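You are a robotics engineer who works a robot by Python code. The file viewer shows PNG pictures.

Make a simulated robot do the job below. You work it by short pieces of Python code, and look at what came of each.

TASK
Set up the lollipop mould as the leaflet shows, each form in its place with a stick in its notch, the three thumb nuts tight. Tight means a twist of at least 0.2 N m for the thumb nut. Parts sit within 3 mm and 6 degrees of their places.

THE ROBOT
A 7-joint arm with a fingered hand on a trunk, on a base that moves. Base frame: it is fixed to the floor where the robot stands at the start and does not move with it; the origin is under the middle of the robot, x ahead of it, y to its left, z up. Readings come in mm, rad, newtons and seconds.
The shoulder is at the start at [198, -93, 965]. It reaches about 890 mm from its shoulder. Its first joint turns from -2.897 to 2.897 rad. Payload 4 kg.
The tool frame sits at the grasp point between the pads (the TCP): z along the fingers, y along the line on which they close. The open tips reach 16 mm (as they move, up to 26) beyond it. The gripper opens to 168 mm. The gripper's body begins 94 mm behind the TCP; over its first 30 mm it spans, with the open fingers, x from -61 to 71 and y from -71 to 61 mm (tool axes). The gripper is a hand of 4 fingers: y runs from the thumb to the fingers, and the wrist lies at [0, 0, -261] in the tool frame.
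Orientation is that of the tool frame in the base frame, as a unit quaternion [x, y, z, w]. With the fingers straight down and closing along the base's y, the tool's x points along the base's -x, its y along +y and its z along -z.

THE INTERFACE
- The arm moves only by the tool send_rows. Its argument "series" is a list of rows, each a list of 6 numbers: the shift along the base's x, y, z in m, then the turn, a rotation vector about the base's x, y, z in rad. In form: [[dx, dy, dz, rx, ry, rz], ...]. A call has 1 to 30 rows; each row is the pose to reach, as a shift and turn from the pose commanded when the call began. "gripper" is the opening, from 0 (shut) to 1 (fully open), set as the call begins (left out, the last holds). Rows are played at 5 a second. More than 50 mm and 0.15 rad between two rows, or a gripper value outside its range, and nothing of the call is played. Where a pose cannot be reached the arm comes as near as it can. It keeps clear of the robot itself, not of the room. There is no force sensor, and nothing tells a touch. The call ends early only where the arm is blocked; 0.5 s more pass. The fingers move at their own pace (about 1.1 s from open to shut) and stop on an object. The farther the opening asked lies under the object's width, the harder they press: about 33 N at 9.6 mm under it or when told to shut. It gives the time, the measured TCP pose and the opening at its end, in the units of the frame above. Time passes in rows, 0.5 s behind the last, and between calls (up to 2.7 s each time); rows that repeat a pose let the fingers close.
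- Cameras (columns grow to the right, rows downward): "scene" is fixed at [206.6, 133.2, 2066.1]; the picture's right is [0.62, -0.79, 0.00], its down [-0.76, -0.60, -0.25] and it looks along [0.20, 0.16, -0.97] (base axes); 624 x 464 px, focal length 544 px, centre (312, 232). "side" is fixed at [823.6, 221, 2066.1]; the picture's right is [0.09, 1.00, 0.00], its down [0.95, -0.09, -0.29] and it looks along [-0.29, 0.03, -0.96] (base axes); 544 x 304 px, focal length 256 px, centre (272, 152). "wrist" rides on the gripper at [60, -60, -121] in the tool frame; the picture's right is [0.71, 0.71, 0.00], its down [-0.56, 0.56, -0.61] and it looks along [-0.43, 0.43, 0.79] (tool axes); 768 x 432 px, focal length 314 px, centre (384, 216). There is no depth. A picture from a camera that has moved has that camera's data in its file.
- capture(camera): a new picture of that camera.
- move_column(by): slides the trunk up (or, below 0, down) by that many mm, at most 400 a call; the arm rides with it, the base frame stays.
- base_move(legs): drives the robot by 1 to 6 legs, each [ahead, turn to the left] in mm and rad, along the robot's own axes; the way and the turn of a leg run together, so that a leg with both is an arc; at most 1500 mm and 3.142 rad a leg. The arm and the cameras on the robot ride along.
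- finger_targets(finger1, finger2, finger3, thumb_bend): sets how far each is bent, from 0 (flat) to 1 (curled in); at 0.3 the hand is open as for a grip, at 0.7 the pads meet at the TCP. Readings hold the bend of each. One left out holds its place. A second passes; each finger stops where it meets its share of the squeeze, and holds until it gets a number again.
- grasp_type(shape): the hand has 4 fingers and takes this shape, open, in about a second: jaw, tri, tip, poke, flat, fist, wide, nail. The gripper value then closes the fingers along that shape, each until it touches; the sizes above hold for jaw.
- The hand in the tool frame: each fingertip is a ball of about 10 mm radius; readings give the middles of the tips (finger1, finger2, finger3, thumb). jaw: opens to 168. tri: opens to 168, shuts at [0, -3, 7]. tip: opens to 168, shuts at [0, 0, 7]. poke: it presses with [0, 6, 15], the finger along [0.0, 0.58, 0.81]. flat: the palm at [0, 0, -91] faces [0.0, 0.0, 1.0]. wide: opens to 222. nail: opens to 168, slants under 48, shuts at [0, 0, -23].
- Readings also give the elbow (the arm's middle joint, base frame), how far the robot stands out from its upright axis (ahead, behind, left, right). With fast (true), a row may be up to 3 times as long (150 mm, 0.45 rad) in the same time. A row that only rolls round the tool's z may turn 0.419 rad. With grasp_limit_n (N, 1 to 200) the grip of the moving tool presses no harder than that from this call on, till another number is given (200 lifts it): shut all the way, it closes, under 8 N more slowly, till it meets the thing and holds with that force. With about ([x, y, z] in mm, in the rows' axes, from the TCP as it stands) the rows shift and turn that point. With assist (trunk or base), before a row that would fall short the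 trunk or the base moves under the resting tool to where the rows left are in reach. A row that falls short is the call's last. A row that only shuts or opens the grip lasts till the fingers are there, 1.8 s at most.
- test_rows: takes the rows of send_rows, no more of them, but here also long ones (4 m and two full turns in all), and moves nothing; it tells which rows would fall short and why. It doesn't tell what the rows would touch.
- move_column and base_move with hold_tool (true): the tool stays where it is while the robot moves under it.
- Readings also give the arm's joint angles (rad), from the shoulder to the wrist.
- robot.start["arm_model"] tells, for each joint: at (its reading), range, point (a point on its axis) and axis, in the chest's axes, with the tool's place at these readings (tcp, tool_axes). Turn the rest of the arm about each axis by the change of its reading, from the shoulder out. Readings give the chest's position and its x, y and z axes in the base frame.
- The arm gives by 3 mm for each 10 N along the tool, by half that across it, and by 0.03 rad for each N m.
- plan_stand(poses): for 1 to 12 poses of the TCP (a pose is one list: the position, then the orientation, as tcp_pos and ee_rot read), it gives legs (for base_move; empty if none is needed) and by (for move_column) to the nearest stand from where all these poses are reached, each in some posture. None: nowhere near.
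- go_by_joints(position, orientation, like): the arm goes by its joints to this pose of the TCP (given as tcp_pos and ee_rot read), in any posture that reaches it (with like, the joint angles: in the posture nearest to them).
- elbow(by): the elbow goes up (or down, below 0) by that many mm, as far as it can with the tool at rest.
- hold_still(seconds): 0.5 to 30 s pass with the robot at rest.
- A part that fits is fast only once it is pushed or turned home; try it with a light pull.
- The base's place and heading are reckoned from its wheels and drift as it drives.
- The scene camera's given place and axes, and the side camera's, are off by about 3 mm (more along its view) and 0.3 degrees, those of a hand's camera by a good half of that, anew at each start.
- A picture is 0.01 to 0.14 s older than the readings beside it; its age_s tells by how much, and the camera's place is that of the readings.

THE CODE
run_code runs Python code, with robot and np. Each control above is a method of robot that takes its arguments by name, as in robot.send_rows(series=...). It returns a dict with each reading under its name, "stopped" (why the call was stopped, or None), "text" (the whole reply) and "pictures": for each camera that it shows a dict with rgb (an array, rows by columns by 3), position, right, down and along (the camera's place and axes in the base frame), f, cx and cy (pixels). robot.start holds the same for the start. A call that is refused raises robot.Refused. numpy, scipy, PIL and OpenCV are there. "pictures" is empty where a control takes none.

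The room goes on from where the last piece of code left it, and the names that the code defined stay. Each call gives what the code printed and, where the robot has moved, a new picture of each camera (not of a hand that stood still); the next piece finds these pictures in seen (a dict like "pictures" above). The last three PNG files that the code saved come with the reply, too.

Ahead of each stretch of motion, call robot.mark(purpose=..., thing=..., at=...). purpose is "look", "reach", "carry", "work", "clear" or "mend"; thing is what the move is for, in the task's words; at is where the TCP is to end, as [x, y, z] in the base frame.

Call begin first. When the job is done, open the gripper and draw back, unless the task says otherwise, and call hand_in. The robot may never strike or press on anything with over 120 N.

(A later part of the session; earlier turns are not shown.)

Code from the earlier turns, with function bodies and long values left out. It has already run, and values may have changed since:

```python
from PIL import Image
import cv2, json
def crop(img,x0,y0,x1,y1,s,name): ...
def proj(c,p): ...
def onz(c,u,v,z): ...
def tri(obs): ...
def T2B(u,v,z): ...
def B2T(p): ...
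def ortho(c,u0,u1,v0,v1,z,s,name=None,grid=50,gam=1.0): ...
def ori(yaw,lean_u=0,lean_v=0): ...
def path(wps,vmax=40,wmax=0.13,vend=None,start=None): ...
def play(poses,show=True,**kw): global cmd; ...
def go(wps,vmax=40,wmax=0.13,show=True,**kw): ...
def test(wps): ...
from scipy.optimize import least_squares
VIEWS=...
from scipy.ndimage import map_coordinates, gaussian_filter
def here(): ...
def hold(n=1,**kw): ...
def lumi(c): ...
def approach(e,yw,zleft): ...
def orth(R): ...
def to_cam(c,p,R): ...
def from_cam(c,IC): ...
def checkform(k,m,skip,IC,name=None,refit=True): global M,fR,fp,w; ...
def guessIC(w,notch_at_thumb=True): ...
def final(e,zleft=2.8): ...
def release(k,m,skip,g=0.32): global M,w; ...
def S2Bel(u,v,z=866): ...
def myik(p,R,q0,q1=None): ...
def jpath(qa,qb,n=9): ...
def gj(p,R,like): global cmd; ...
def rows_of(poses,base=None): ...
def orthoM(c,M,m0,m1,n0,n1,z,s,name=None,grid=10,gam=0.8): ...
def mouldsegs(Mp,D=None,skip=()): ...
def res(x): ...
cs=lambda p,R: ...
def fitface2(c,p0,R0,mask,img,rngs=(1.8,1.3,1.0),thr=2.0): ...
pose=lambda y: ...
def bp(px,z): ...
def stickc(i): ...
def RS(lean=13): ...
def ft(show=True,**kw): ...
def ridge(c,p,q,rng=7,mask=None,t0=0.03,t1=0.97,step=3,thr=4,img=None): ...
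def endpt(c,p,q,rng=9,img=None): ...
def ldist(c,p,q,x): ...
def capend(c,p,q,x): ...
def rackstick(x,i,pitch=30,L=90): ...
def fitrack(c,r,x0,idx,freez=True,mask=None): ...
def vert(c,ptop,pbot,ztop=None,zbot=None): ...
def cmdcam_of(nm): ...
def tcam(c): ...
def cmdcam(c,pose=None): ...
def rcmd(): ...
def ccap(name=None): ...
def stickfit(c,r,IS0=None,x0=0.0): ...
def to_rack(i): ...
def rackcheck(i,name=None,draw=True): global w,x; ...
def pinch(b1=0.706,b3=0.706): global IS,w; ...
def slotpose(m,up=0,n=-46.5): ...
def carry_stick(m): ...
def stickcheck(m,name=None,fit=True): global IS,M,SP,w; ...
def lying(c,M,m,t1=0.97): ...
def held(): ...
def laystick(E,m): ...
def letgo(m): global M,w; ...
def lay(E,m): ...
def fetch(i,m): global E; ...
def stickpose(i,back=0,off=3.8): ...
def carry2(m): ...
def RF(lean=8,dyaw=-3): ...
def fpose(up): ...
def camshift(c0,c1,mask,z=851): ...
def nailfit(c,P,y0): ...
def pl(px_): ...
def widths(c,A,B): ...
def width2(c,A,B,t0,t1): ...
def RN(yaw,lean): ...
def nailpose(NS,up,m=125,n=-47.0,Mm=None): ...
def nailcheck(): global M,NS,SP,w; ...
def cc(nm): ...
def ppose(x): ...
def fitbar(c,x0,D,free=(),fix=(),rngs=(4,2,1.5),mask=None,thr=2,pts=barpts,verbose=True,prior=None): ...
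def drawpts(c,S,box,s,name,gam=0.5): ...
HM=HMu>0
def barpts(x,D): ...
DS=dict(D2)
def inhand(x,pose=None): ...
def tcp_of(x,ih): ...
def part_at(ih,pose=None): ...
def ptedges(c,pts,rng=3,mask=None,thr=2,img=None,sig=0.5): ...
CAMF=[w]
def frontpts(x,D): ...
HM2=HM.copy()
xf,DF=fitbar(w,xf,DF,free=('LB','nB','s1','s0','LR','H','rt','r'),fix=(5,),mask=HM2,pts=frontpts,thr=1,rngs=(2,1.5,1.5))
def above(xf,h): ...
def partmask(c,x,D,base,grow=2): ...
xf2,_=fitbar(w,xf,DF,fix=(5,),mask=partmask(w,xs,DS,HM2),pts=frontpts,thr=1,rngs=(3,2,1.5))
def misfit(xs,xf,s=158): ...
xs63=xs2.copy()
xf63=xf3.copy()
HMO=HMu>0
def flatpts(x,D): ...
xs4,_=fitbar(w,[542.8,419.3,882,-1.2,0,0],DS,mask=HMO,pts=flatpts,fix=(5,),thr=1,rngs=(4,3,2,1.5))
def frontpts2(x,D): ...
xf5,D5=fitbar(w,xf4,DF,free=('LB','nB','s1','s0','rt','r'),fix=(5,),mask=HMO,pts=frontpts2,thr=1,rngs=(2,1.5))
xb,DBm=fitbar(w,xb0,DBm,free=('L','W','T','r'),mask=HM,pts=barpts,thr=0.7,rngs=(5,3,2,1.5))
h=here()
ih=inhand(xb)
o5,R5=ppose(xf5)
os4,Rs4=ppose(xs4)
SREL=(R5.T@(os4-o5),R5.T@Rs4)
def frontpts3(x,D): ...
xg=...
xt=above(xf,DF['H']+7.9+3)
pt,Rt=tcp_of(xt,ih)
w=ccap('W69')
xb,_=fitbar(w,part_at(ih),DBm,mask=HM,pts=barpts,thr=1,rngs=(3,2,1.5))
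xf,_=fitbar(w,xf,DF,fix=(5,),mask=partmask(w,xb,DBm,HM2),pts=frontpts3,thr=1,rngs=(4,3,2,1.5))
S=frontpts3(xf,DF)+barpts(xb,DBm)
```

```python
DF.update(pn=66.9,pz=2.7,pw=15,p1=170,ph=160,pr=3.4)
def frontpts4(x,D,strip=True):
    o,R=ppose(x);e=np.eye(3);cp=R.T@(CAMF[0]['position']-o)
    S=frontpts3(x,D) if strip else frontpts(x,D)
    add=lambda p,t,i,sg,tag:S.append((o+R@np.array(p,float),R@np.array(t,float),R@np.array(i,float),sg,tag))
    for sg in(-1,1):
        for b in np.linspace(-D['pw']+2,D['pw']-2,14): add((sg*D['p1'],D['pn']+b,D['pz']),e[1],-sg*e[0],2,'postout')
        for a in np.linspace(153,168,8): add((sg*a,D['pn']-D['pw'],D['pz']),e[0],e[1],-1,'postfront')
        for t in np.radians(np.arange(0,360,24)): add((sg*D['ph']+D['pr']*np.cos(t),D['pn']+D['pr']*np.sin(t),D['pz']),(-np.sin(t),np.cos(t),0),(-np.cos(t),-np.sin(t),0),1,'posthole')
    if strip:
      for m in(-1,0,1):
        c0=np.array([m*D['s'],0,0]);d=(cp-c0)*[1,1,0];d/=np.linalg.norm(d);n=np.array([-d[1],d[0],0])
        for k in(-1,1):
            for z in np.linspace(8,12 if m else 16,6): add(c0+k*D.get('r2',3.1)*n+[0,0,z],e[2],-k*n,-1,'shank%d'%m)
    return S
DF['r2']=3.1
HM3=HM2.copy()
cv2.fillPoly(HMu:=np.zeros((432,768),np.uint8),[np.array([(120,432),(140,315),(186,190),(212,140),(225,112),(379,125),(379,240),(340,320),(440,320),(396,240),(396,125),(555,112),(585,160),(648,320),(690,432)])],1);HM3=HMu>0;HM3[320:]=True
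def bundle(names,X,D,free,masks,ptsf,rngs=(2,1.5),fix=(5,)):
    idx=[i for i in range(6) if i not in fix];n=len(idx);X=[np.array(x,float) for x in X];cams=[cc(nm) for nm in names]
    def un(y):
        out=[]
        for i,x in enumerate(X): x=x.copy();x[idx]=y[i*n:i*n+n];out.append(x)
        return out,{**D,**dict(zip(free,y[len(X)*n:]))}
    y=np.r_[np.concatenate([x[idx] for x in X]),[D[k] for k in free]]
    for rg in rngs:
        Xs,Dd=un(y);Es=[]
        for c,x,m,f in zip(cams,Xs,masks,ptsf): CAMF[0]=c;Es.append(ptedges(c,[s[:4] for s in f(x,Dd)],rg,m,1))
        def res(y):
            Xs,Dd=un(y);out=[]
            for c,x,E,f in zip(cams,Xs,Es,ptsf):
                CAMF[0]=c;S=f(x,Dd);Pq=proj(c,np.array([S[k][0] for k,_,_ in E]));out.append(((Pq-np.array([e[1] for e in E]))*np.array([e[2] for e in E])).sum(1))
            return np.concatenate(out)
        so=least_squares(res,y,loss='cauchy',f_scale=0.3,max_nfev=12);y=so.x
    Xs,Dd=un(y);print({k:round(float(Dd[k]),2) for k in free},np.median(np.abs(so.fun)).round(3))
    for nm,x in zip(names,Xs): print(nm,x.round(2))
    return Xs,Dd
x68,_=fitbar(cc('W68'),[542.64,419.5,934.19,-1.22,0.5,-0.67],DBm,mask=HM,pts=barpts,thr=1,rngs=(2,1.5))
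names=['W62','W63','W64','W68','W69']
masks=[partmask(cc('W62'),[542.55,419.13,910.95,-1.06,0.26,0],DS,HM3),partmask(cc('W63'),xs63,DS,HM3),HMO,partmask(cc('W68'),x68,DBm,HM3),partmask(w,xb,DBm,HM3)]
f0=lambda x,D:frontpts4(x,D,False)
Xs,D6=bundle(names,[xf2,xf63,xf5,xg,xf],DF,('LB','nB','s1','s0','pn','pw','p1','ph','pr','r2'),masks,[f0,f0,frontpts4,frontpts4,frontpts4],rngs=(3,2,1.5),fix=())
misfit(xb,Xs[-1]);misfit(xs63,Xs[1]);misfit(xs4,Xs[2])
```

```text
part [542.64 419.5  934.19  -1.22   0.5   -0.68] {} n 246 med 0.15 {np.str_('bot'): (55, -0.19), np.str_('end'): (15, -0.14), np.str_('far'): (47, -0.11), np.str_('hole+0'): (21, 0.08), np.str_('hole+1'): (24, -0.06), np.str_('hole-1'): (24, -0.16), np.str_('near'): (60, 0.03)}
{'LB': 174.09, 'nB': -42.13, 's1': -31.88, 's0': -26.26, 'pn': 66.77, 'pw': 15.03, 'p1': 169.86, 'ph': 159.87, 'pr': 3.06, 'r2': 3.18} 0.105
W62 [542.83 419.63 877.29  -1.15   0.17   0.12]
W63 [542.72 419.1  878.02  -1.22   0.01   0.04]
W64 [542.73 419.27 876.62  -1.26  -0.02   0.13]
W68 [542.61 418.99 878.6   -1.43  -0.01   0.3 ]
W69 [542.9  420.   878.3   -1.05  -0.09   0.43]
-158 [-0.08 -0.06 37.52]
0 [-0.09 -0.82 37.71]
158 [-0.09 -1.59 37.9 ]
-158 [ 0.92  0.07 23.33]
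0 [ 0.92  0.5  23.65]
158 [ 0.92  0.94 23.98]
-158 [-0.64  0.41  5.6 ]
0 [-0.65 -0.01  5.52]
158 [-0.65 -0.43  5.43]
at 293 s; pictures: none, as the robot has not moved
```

```python
DF.update(D6);xf=Xs[-1].copy();CAMF[0]=w
ih=inhand(xb);xa=xf.copy();xa[3]=-1.09;xa[5]=0.15
p1,R1=tcp_of(above(xa,DF['H']+7.9+1.2),ih);p2,R2=tcp_of(above(xa,DF['H']+2),ih);print(p1-here())
go([(p1,R1),(p2,R2)],vmax=2.5)
w=ccap('W70');CAMF[0]=w
xb2,_=fitbar(w,part_at(ih),DBm,mask=HM,pts=barpts,thr=1,rngs=(3,2,1.5));print(part_at(ih))
xf2,_=fitbar(w,xf,DF,mask=partmask(w,xb2,DBm,HM3),pts=frontpts4,thr=1,rngs=(3,2,1.5));misfit(xb2,xf2)
Image.fromarray(np.hstack([drawpts(w,[],(0,150,110,235),6,None,.8),drawpts(w,[],(350,150,420,235),6,None,.8),drawpts(w,[],(658,150,768,235),6,None,.8)])).save('a.png')
```

```text
[ 0.1   1.01 -2.11]
t 294.6 stop None | tcpT [541.1  420.77 905.1 ] z [-0.01  0.02 -1.  ] y [-0.69  0.72  0.02] gap 32.9
  q [ 0.05  0.84  0.17  2.24 -0.03  0.74 -2.01] bend [0.65, 0.65, 0.65, 0.62] tips [[22.3, 0.3, 5.2], [0.4, 21.6, 4.7], [-21.0, 0.8, 4.8], [-0.1, -22.5, 4.3]] trunk [-588.0, 2.0] base [204.5, -23.0, 0.513]
part [542.96 419.83 906.75  -1.29  -0.21   0.15] {} n 243 med 0.1 {np.str_('bot'): (51, 0.31), np.str_('end'): (20, -0.08), np.str_('far'): (39, 0.03), np.str_('hole+0'): (24, 0.22), np.str_('hole+1'): (24, 0.1), np.str_('hole-1'): (24, -0.08), np.str_('near'): (61, -0.05)}
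[542.95 419.93 906.79  -1.09  -0.09   0.15]
part [543.32 419.38 877.96  -1.27   0.26   0.28] {} n 285 med 0.12 {np.str_('baseend'): (28, 0.01), np.str_('basefront'): (60, -0.03), np.str_('bot'): (35, -0.07), np.str_('end'): (5, -0.1), np.str_('postfront'): (16, -0.06), np.str_('posthole'): (20, 0.07), np.str_('postout'): (27, -0.02), np.str_('shank-1'): (4, 0.24), np.str_('shank1'): (2, 0.26), np.str_('stop0'): (29, 0.08), np.str_('stop1'): (59, 0.08)}
-158 [-0.23  0.65 30.09]
0 [-0.24  0.59 28.79]
158 [-0.24  0.52 27.5 ]
at 295 s; pictures: scene, wrist, side, a.png
```

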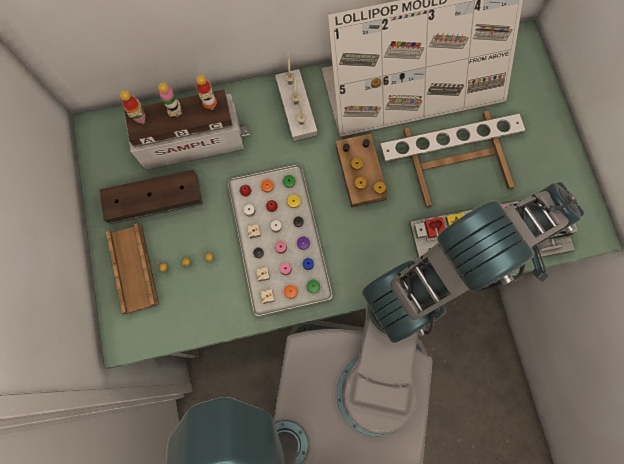

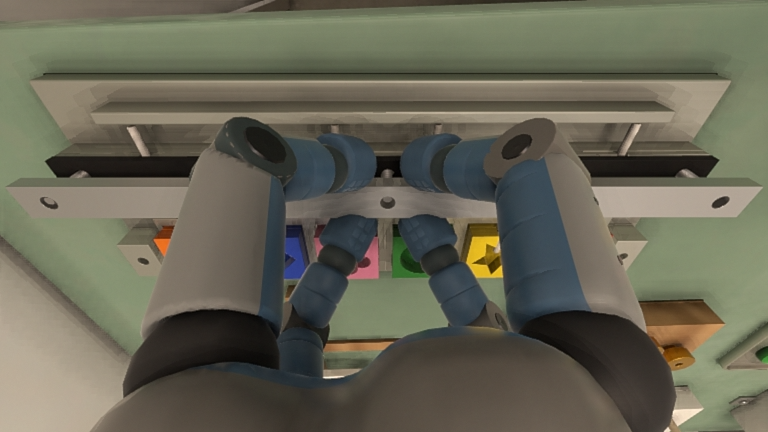

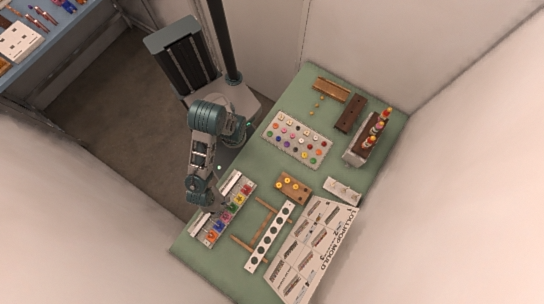

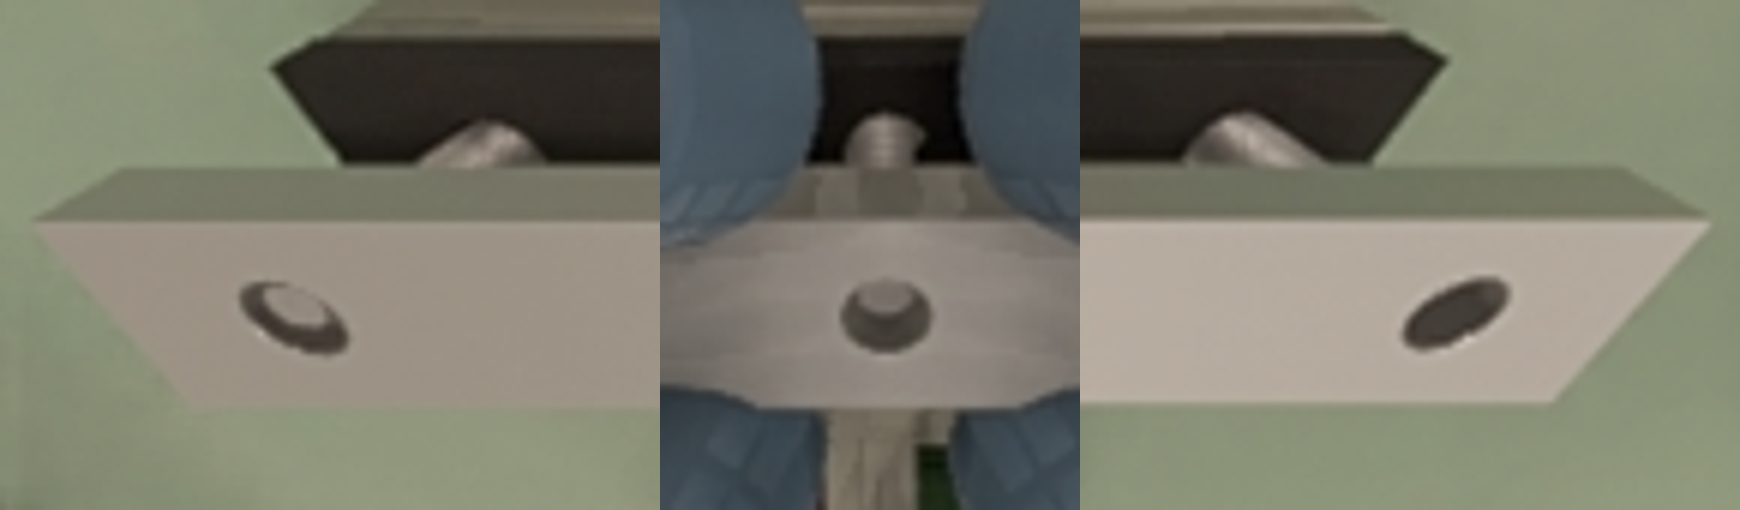

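```python
h=here();go([(np.array([h[0]+.2,h[1]-.5,900]),cmd[1]),(np.array([h[0]+.2,h[1]-.5,893.8]),cmd[1])],vmax=4)
robot.mark(purpose='clear',thing='metal bar',at=cmd[0].tolist())
hold(2,gripper=0.3)
w=ccap('W71');CAMF[0]=w
Image.fromarray(w['rgb']).resize((1536,864),Image.LANCZOS).save('a.png')
xb3,_=fitbar(w,[542.8,419.3,890.5,-1.25,0,0],DBm,mask=HMO,pts=flatpts,fix=(5,),thr=1,rngs=(4,3,2,1.5))
f5=lambda x,D:[s for s in frontpts4(x,D,False) if s[4] not in('railend','rail0','midtop')]
xf3,_=fitbar(w,xf2,DF,mask=HMO,pts=f5,thr=1,rngs=(3,2,1.5));misfit(xb3,xf3)
```

```text
t 296.1 stop None | tcpT [540.9  420.86 894.  ] z [-0.01  0.02 -1.  ] y [-0.69  0.72  0.02] gap 32.8
  q [ 0.05  0.84  0.2   2.25 -0.03  0.7  -2.01] bend [0.65, 0.65, 0.65, 0.62] tips [[22.3, 0.3, 5.2], [0.4, 21.6, 4.7], [-21.0, 0.8, 4.8], [-0.1, -22.5, 4.3]] trunk [-588.0, 2.0] base [204.5, -23.0, 0.513]
t 297.6 stop None | tcpT [540.82 420.8  894.2 ] z [-0.01  0.02 -1.  ] y [-0.69  0.72  0.02] gap 47.4
  q [ 0.06  0.84  0.2   2.25 -0.03  0.7  -2.01] bend [0.63, 0.63, 0.63, 0.59] tips [[24.7, 0.0, 3.2], [0.5, 25.0, 3.4], [-24.6, -0.2, 2.7], [-0.6, -28.1, 4.3]] trunk [-588.0, 2.0] base [204.5, -23.0, 0.513]
part [543.23 419.71 891.21  -1.35   0.26   0.  ] {} n 182 med 0.09 {np.str_('bot'): (60, 0.03), np.str_('end'): (11, -0.02), np.str_('far'): (47, 0.03), np.str_('near'): (64, -0.03)}
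part [543.71 418.86 877.74  -1.39   0.33   0.2 ] {} n 209 med 0.18 {np.str_('baseend'): (28, -0.16), np.str_('basefront'): (60, 0.15), np.str_('postfront'): (11, 0.01), np.str_('posthole'): (9, 0.02), np.str_('postout'): (18, 0.06), np.str_('shank'): (19, 0.02), np.str_('stop0'): (20, 0.33), np.str_('stop1'): (22, -0.08), np.str_('top'): (22, 0.22)}
-158 [-0.42  0.78 13.66]
0 [-0.42  0.89 13.47]
158 [-0.42  1.01 13.27]
at 298 s; pictures: scene, wrist, side, a.png
```

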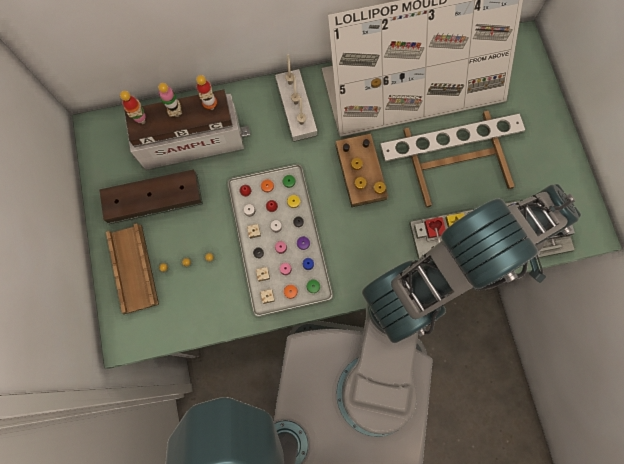

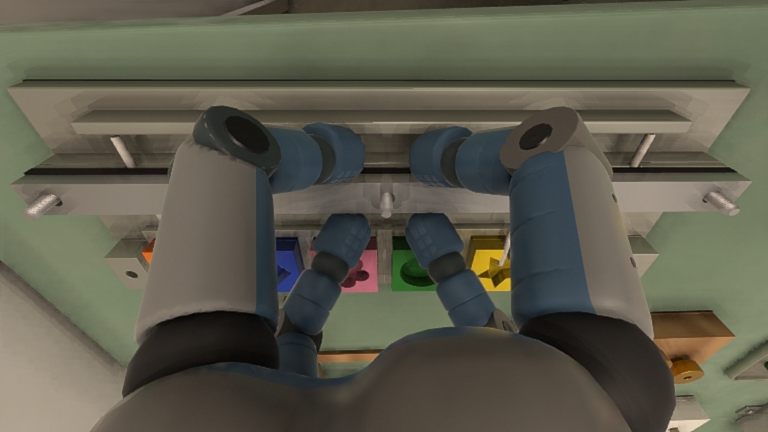

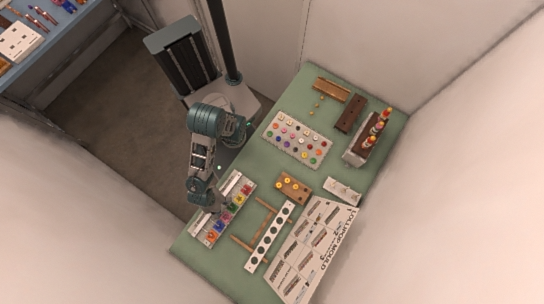

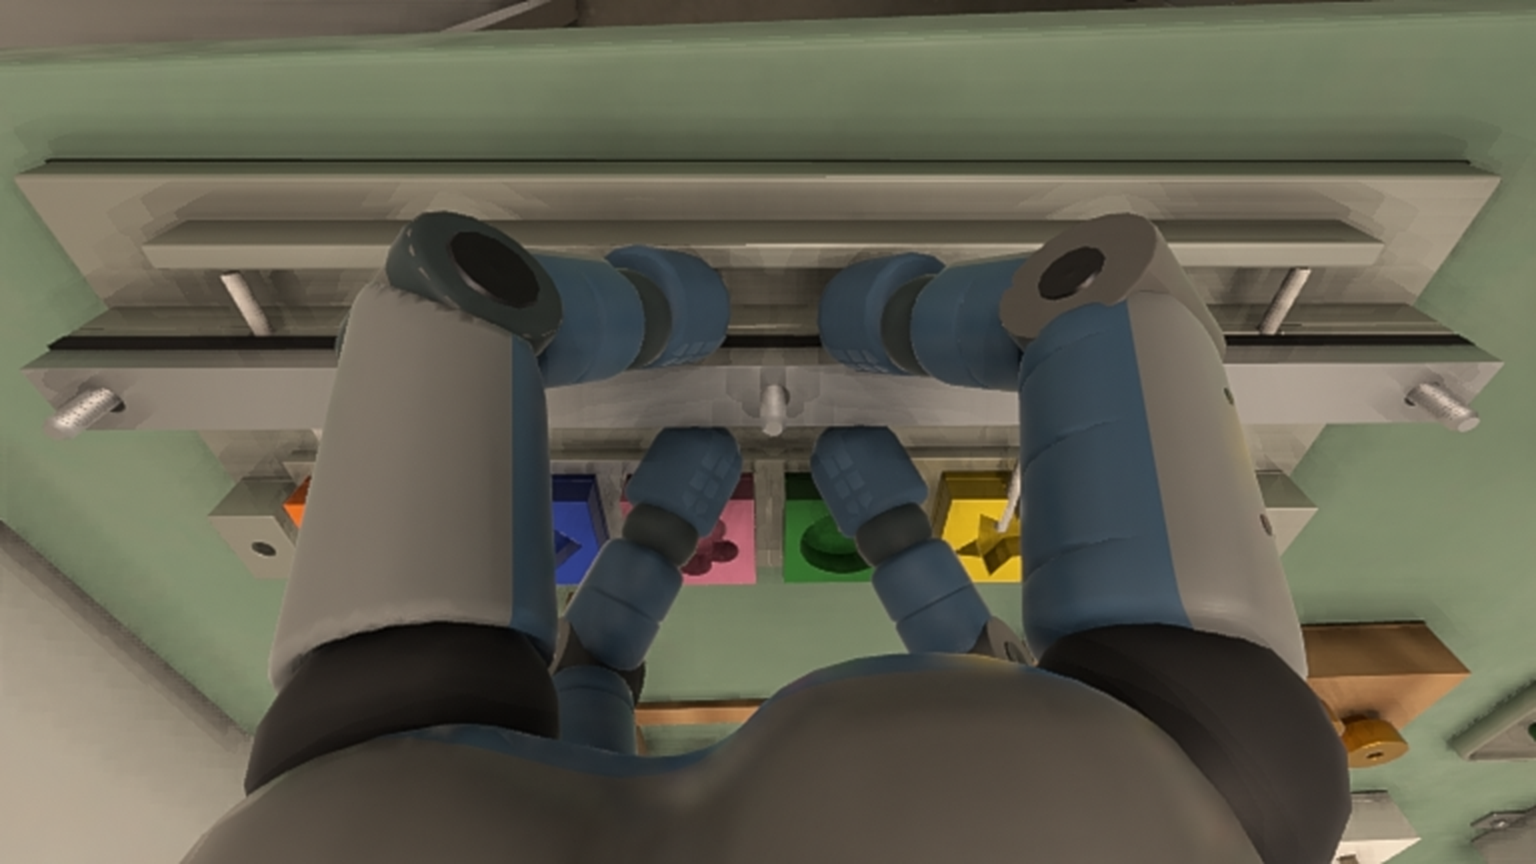

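```python
NUT=[np.array([278,675,892.]),np.array([276,627,892.]),np.array([316,605,892.])]
rows=[]
for nm in VIEWS:
    c=cc(nm);out=[]
    for p in NUT:
        P=T2B(*p);d=(P-c['position'])@c['along']
        if d>20:
            q=proj(c,P)
            if 10<q[0]<758 and 10<q[1]<422: out.append((int(q[0]),int(q[1]),int(np.linalg.norm(P-c['position']))))
    if out: print(nm,out)
```

```text
Traceback (most recent call last):
  File "code188", line 4, in <module>
    c=cc(nm);out=[]
  File "code162", line 3, in cc
    v=VIEWS[nm];return cmdcam(vcam(nm),v['cmd']) if 'cmd' in v else vcam(nm)
                                                                    ~~~~^^^^
  File "code39", line 18, in vcam
    v=VIEWS[n];return adj(v['cam'],v['R']@X['he'][:3]-W0OFF,v['R']@X['he'][3:]/1000)
                                   ~^^^^^
KeyError: 'R'
at 298 s; pictures: none, as the robot has not moved
```

```python
for nm in VIEWS:
    try: c=cc(nm)
    except Exception as e: print(nm,'x',list(VIEWS[nm].keys()));continue
    out=[]
    for p in NUT:
        P=T2B(*p);d=(P-c['position'])@c['along']
        if d>20:
            q=proj(c,P)
            if 10<q[0]<758 and 10<q[1]<422: out.append((int(q[0]),int(q[1]),int(np.linalg.norm(P-c['position']))))
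    if out: print(nm,out)
```

```text
S x ['kind', 'cam']
D x ['kind', 'cam']
W0 [(501, 319, 628), (506, 302, 590), (483, 295, 563)]
W5 [(398, 325, 509), (423, 312, 484), (415, 294, 446)]
W6 [(409, 365, 440), (441, 356, 414), (435, 343, 371)]
W7 [(412, 381, 436), (445, 372, 410), (440, 361, 366)]
W8 [(409, 379, 434), (442, 371, 408), (436, 359, 364)]
W9 [(412, 383, 436), (445, 374, 410), (440, 363, 366)]
W10 [(532, 238, 358), (531, 202, 326), (484, 195, 305)]
W11 [(652, 260, 255), (603, 229, 216), (523, 259, 212)]
W15 [(150, 345, 331), (186, 326, 290), (149, 287, 263)]
W17 [(310, 366, 338), (331, 342, 298), (294, 316, 272)]
W18 [(271, 394, 371), (292, 375, 328), (257, 352, 301)]
W20 [(434, 345, 270), (406, 313, 233), (341, 315, 236)]
W21 [(433, 366, 262), (403, 336, 223), (335, 338, 228)]
W22 [(677, 197, 239)]
W23 [(680, 216, 235)]
W24 [(691, 223, 232)]
W39 [(729, 257, 256)]
W40 [(744, 272, 253)]
W42 [(177, 419, 471), (135, 404, 453), (94, 406, 484)]
W57 [(502, 409, 470)]
W58 [(736, 330, 338), (756, 260, 273)]
W61 [(640, 367, 461), (666, 343, 428), (635, 331, 388)]
W62 [(654, 389, 454), (682, 366, 421), (650, 355, 381)]
W63 [(661, 399, 452), (691, 376, 418), (658, 365, 377)]
W64 [(666, 407, 450), (697, 384, 416), (664, 373, 375)]
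W68 [(637, 369, 462), (663, 345, 429), (632, 333, 389)]
W69 [(646, 381, 457), (674, 358, 424), (642, 347, 384)]
W70 [(650, 388, 455), (679, 366, 421), (648, 355, 380)]
W71 [(657, 401, 452), (688, 380, 418), (657, 369, 377)]
at 298 s; pictures: none, as the robot has not moved
```

```python
def around(nm,p,half,s,gam=0.7):
    c=cc(nm);q=proj(c,T2B(*p));x0=int(np.clip(q[0]-half,0,768-2*half));y0=int(np.clip(q[1]-half,0,432-2*half))
    im=drawpts(c,[],(x0,y0,x0+2*half,y0+2*half),s,None,gam).copy();cv2.putText(im,'%s %d,%d'%(nm,x0,y0),(4,16),0,0.6,(0,255,255),1);return im
r1=[around('W10',(292,660,892),70,4.5),around('W11',NUT[1],70,4.5),around('W58',NUT[1],70,4.5)]
r2=[around('W20',NUT[2],70,4.5),around('W22',NUT[2],70,4.5),around('W39',NUT[2],70,4.5)]
Image.fromarray(np.vstack([np.hstack(r1),np.hstack(r2)])).save('a.png')
```

```text
at 298 s; pictures: a.png
```

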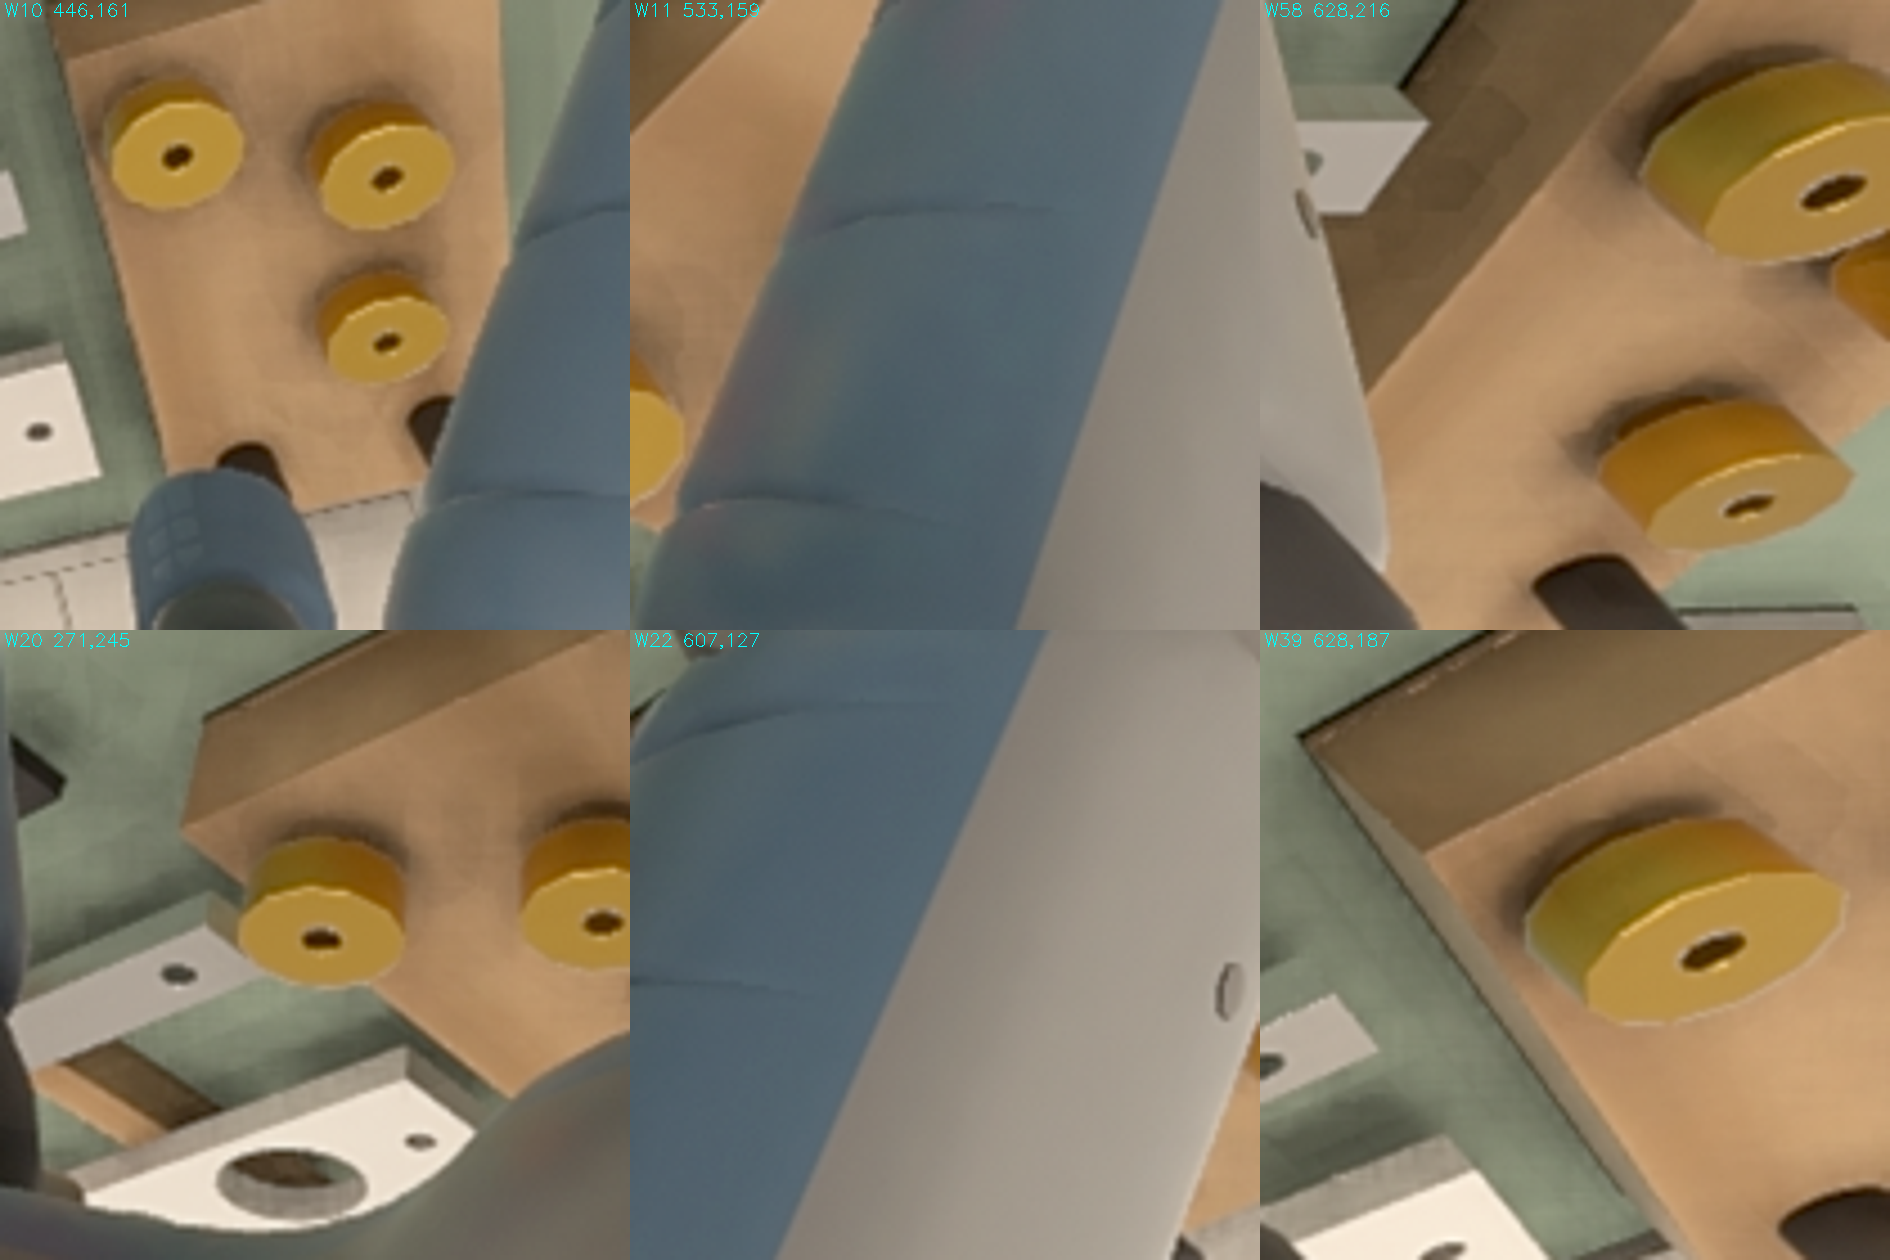

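```python
def P_(nm,x0,y0,X,Y,s=4.5): return (cc(nm),x0+(X%630)/s,y0+(Y%630)/s)
for name,obs in dict(
 n3=[P_('W10',446,161,177,157),P_('W58',628,216,1833,190),P_('W20',271,245,321,938),P_('W39',628,187,1714,950)],
 n2=[P_('W10',446,161,386,179),P_('W20',271,245,603,922)],
 n1=[P_('W10',446,161,386,342),P_('W58',628,216,1749,506)],
 corner=[P_('W10',446,161,65,62),P_('W20',271,245,183,831),P_('W39',628,187,1426,856)]).items():
    p,e=tri(obs);print(name,B2T(p),e)
c=cc('W39');S=[]
N3=B2T(tri([P_('W10',446,161,177,157),P_('W58',628,216,1833,190),P_('W20',271,245,321,938),P_('W39',628,187,1714,950)])[0])
ims=[]
for nm in['W39','W58','W20']:
    c=cc(nm);ims.append(ortho(c,N3[0]-25,N3[0]+25,N3[1]-30,N3[1]+25,N3[2],12,'b.png',grid=5,gam=0.7));ims[-1]=np.array(Image.open('b.png'))
Image.fromarray(np.hstack(ims)).save('b.png')
```

```text
n3 [315.69 605.13 891.14] [[-0.6, -0.6], [-0.1, 0.9], [0.2, 1.4], [0.0, -1.7]]
n2 [275.4  625.69 890.8 ] [[-0.5, -0.8], [0.7, 1.0]]
n1 [278.25 673.51 891.34] [[-0.0, -0.2], [-0.0, 0.4]]
corner [331.9  586.03 875.62] [[-0.3, 0.2], [-0.1, 1.0], [0.0, -1.7]]
at 298 s; pictures: b.png
```

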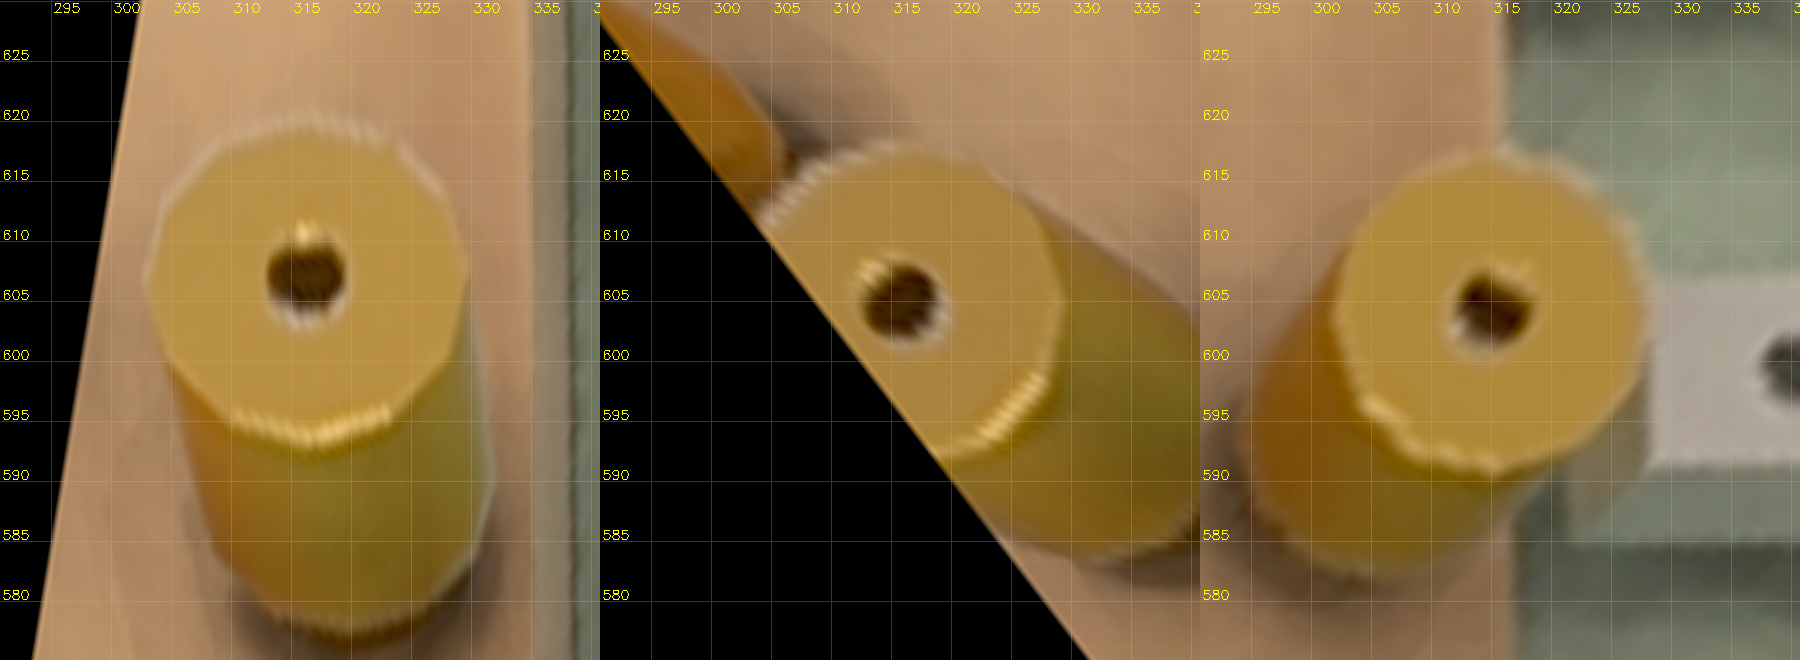

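```python
XF=np.array([542.8,419.3,877.4,-1.25,0,0])
def studT(i,h=26.5):
    o,R=ppose(XF);return B2T(o+R@[158*i,0,h])
for i in(-1,1):
    s=studT(i);print(s)
    test([(here()+[0,0,40],cmd[1]),(s+[0,0,40],ori(135)),(s+[0,0,3],ori(135))])
```

```text
[384.84 422.75 903.9 ]
every row is in reach
fingertips at the last pose, as now bent (base frame): [[541.0, 78.0, 904.0], [564.0, 105.0, 904.0], [591.0, 82.0, 904.0], [569.0, 52.0, 903.0]]
[700.76 415.85 903.9 ]
every row is in reach
fingertips at the last pose, as now bent (base frame): [[780.0, -129.0, 904.0], [802.0, -102.0, 904.0], [830.0, -125.0, 904.0], [807.0, -155.0, 903.0]]
at 298 s; pictures: scene, wrist, side
```

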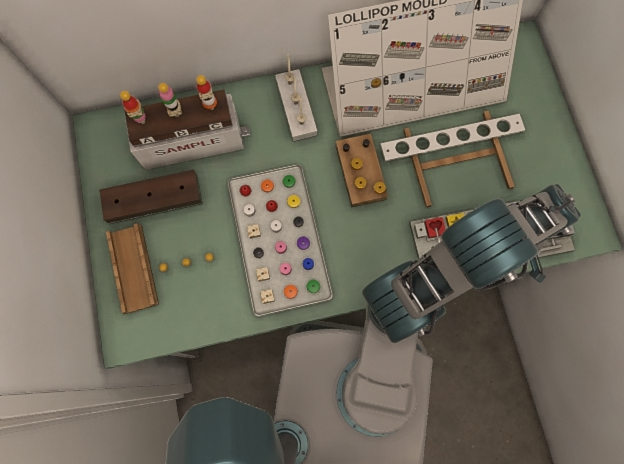

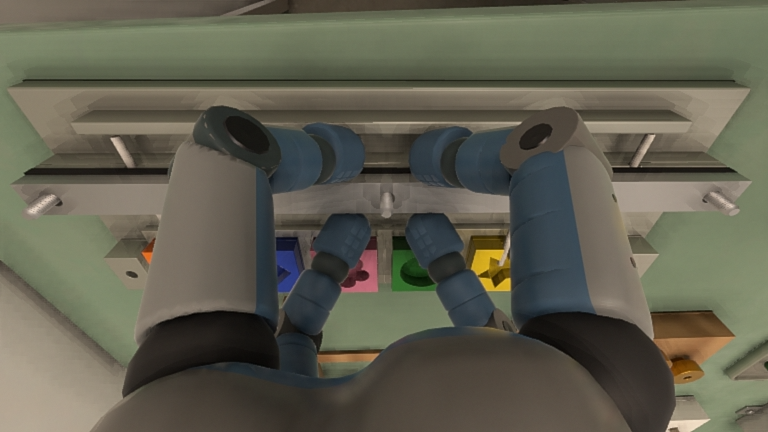

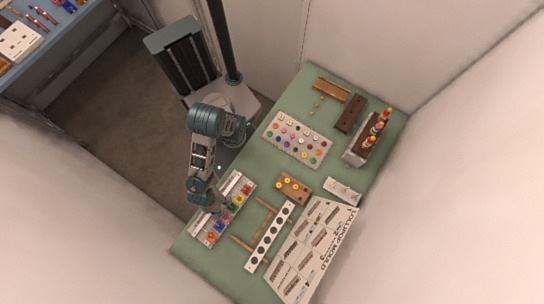

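```python
NUTS=[np.array([315.7,605.1,891.2]),np.array([275.4,625.7,891.0]),np.array([278.3,673.5,891.2])]
n=NUTS[0];Rn=ori(105)
robot.mark(purpose='reach',thing='thumb nut',at=T2B(n[0],n[1],891.5).tolist())
h=here()
ps=path([(h+[0,0,22],cmd[1]),(np.array([520,448,942]),ori(130)),(np.array([345,585,938]),Rn),(np.array([n[0],n[1],914]),Rn)],vmax=38)
play(ps,gripper=0.24)
w=ccap('W72')
Image.fromarray(w['rgb']).resize((1536,864),Image.LANCZOS).save('a.png')
sc=robot.capture(camera='scene')['pictures']['scene'];crop(sc['rgb'],400,170,600,290,7,'b.png')
```

```text
t 300.4 stop None | tcpT [313.24 605.52 915.3 ] z [ 0.  0. -1.] y [-0.26  0.96  0.  ] gap 40.4
  q [-0.58  0.73  0.19  2.17  0.    0.78 -0.78] bend [0.61, 0.61, 0.61, 0.6] tips [[29.0, -0.6, 6.6], [-0.3, 28.8, 6.0], [-29.1, -0.2, 6.4], [0.8, -29.2, 5.8]] trunk [-588.0, 2.0] base [204.5, -23.0, 0.513]
at 300 s; pictures: scene, wrist, side, a.png, b.png
```

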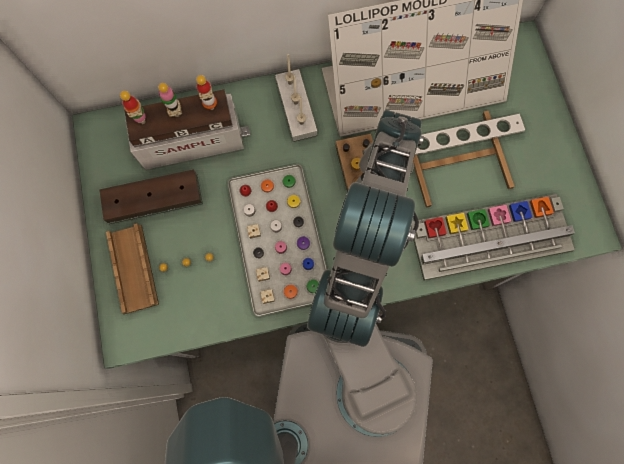

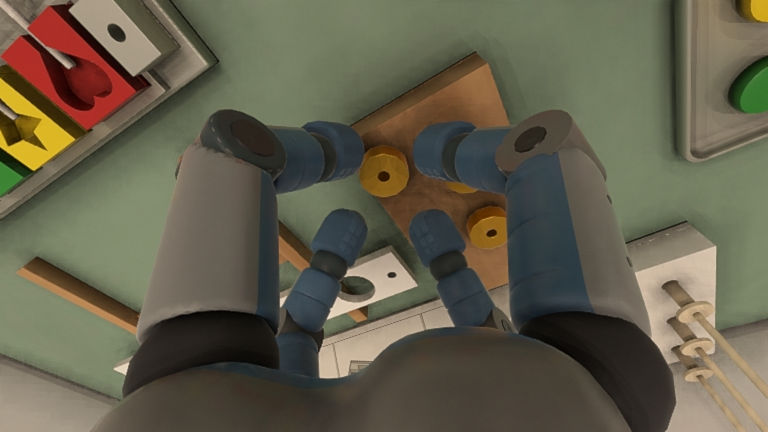

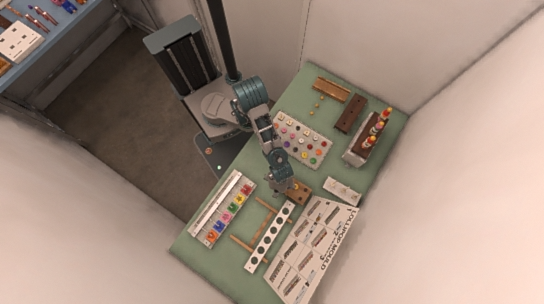

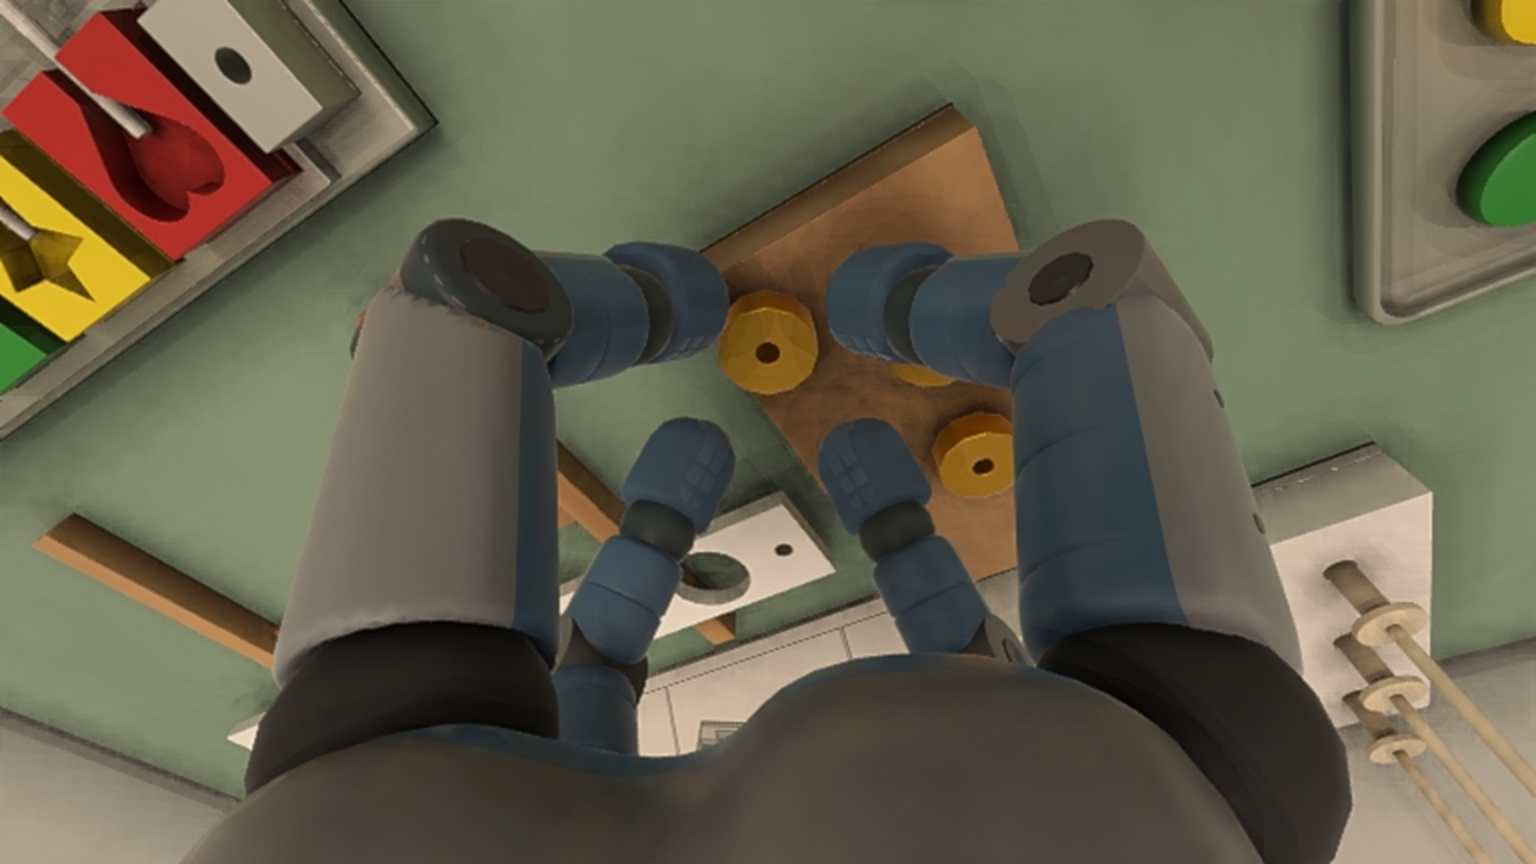

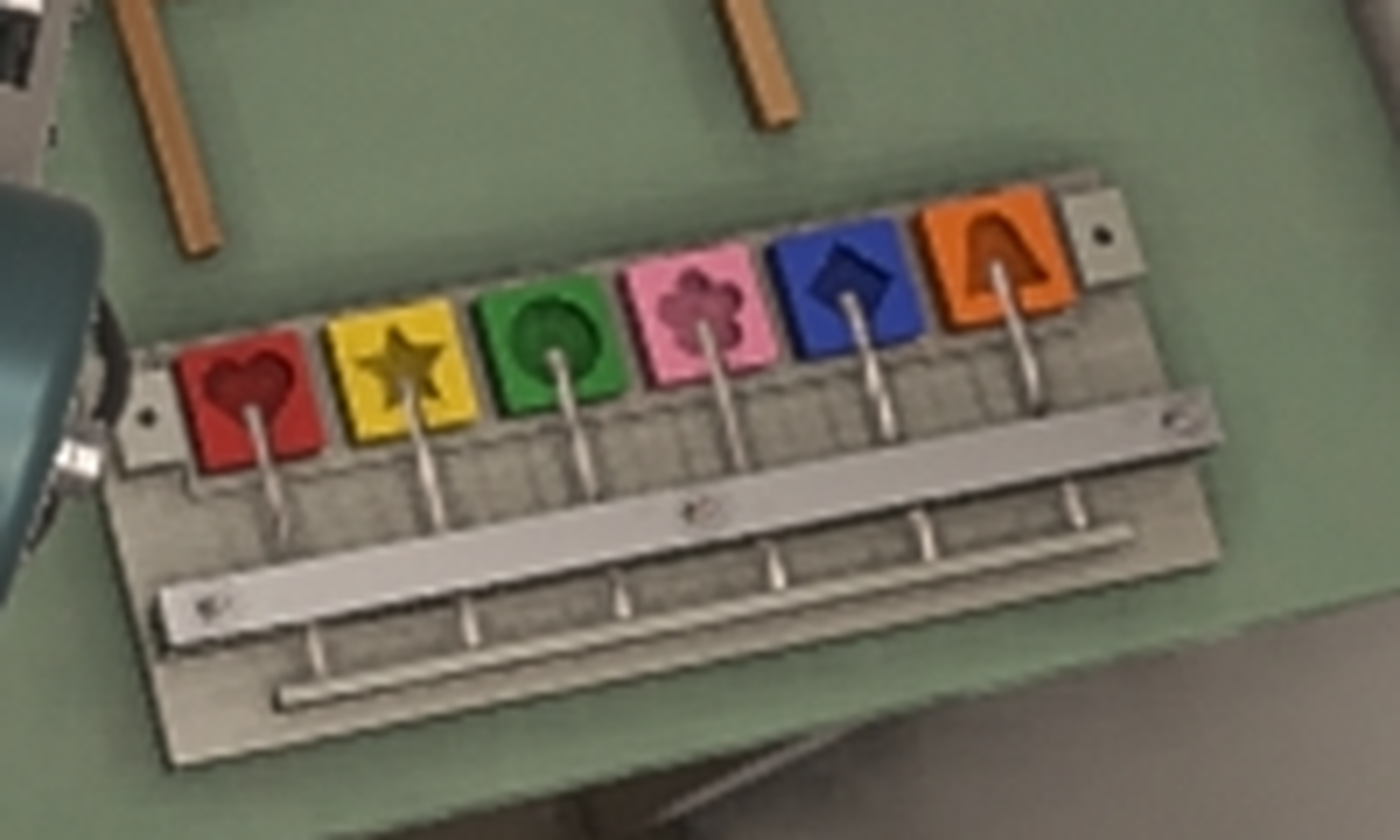

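```python
n=NUTS[0]
ortho(w,n[0]-25,n[0]+25,n[1]-28,n[1]+22,n[2],16,'a.png',grid=5,gam=0.7)
def ptedges(c,pts,rng=3,mask=None,thr=2,img=None,sig=0.5):
    """pts: list of (P,Tangent,Inward,sign); sign +1 darker inward, -1 brighter inward, 2: greener outside, 3: yellower inside, 0 any"""
    rgb=c['rgb'].astype(float);G={}
    G[0]=gaussian_filter(np.log(rgb.mean(2)+8)*40,sig);G[2]=gaussian_filter((rgb[...,1]-rgb[...,0])*3,sig);G[3]=gaussian_filter(150*(rgb[...,2]+3)/(rgb[...,0]+3),sig);out=[]
    for k,(P,Tn,I,sg) in enumerate(pts):
        if (P-c['position'])@c['along']<20: continue
        g=G[sg] if sg>=2 else G[0];sg=1 if sg>=2 else sg
        x=proj(c,P);d=proj(c,P+0.1*Tn)-x;d/=np.linalg.norm(d);n=np.array([-d[1],d[0]]);n=n if n@(proj(c,P+0.1*I)-x)>0 else -n
        if not(rng+1<x[0]<g.shape[1]-rng-1 and rng+1<x[1]<g.shape[0]-rng-1): continue
        if mask is not None and mask[int(x[1]),int(x[0])]: continue
        s=np.arange(-rng-.5,rng+.51,0.25);pr=0
        for o in(-.6,0,.6):
            xy=x+s[:,None]*n+o*d-0.5;pr=pr+map_coordinates(g,[xy[:,1],xy[:,0]],order=3,prefilter=False)/3
        gr=-np.gradient(pr,0.25)*sg if sg else np.abs(np.gradient(pr,0.25));j=np.argmax(gr)
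        if gr[j]<thr or j<2 or j>len(s)-3: continue
        ww=np.clip(gr[max(0,j-4):j+5]-0.6*gr[j],0,None);sj=(s[max(0,j-4):j+5]*ww).sum()/ww.sum()
        out.append((k,x+sj*n,n))
    return out
DN=dict(a=13.0,r=3.0,T=12)
def nutpts(x,D):
    "origin: middle of the top; yaw: direction of a corner"
    o,R=ppose(x);S=[];cp=R.T@(CAMF[0]['position']-o)
    add=lambda p,t,i,sg,tag:S.append((o+R@np.array(p,float),R@np.array(t,float),R@np.array(i,float),sg,tag))
    for k in range(12):
        t=np.radians(15+30*k);nn=np.array([np.cos(t),np.sin(t),0]);tt=np.array([-nn[1],nn[0],0]);face=(NUTDIR[0]@nn)>0.12
        for s in(-2.2,-1.1,0,1.1,2.2):
            add(D['a']*nn+s*tt+[0,0,-D['T']*face],tt,-nn,3,'low' if face else 'top')
    for t in np.radians(np.arange(0,360,15)): add((D['r']*np.cos(t),D['r']*np.sin(t),0),(-np.sin(t),np.cos(t),0),(-np.cos(t),-np.sin(t),0),1,'hole')
    return S
NUTDIR=[None]
def fitnut(c,x0,free=(),fix=(4,5),mask=None,rngs=(4,2.5,1.5),**kw):
    CAMF[0]=c;o,R=ppose(x0);d=R.T@(c['position']-o);d[2]=0;NUTDIR[0]=d/np.linalg.norm(d)
    if mask is None:
        rgb=c['rgb'].astype(float);mask=(rgb[...,2]>rgb[...,0]+8);mask=cv2.dilate(mask.astype(np.uint8),np.ones((5,5),np.uint8))>0
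    return fitbar(c,x0,DN,free=free,fix=fix,mask=mask,pts=nutpts,thr=1.5,rngs=rngs,**kw)
p=B2T(onz(w,383.8,176.2,n[2]));print(p)
xn,D2=fitnut(w,[p[0],p[1],n[2],0,0,0],free=('a','r','T'),fix=(2,4,5))
drawpts(w,nutpts(xn,D2),(345,135,425,210),11,'b.png',0.7);
```

```text
[317.89 603.25 891.2 ]
part [318.01 603.47 891.2    0.4    0.     0.  ] {'a': np.float64(12.97), 'r': np.float64(3.07), 'T': np.float64(8.57)} n 64 med 0.13 {np.str_('hole'): (24, -0.02), np.str_('low'): (19, -0.16), np.str_('top'): (21, 0.07)}
at 300 s; pictures: a.png, b.png
```

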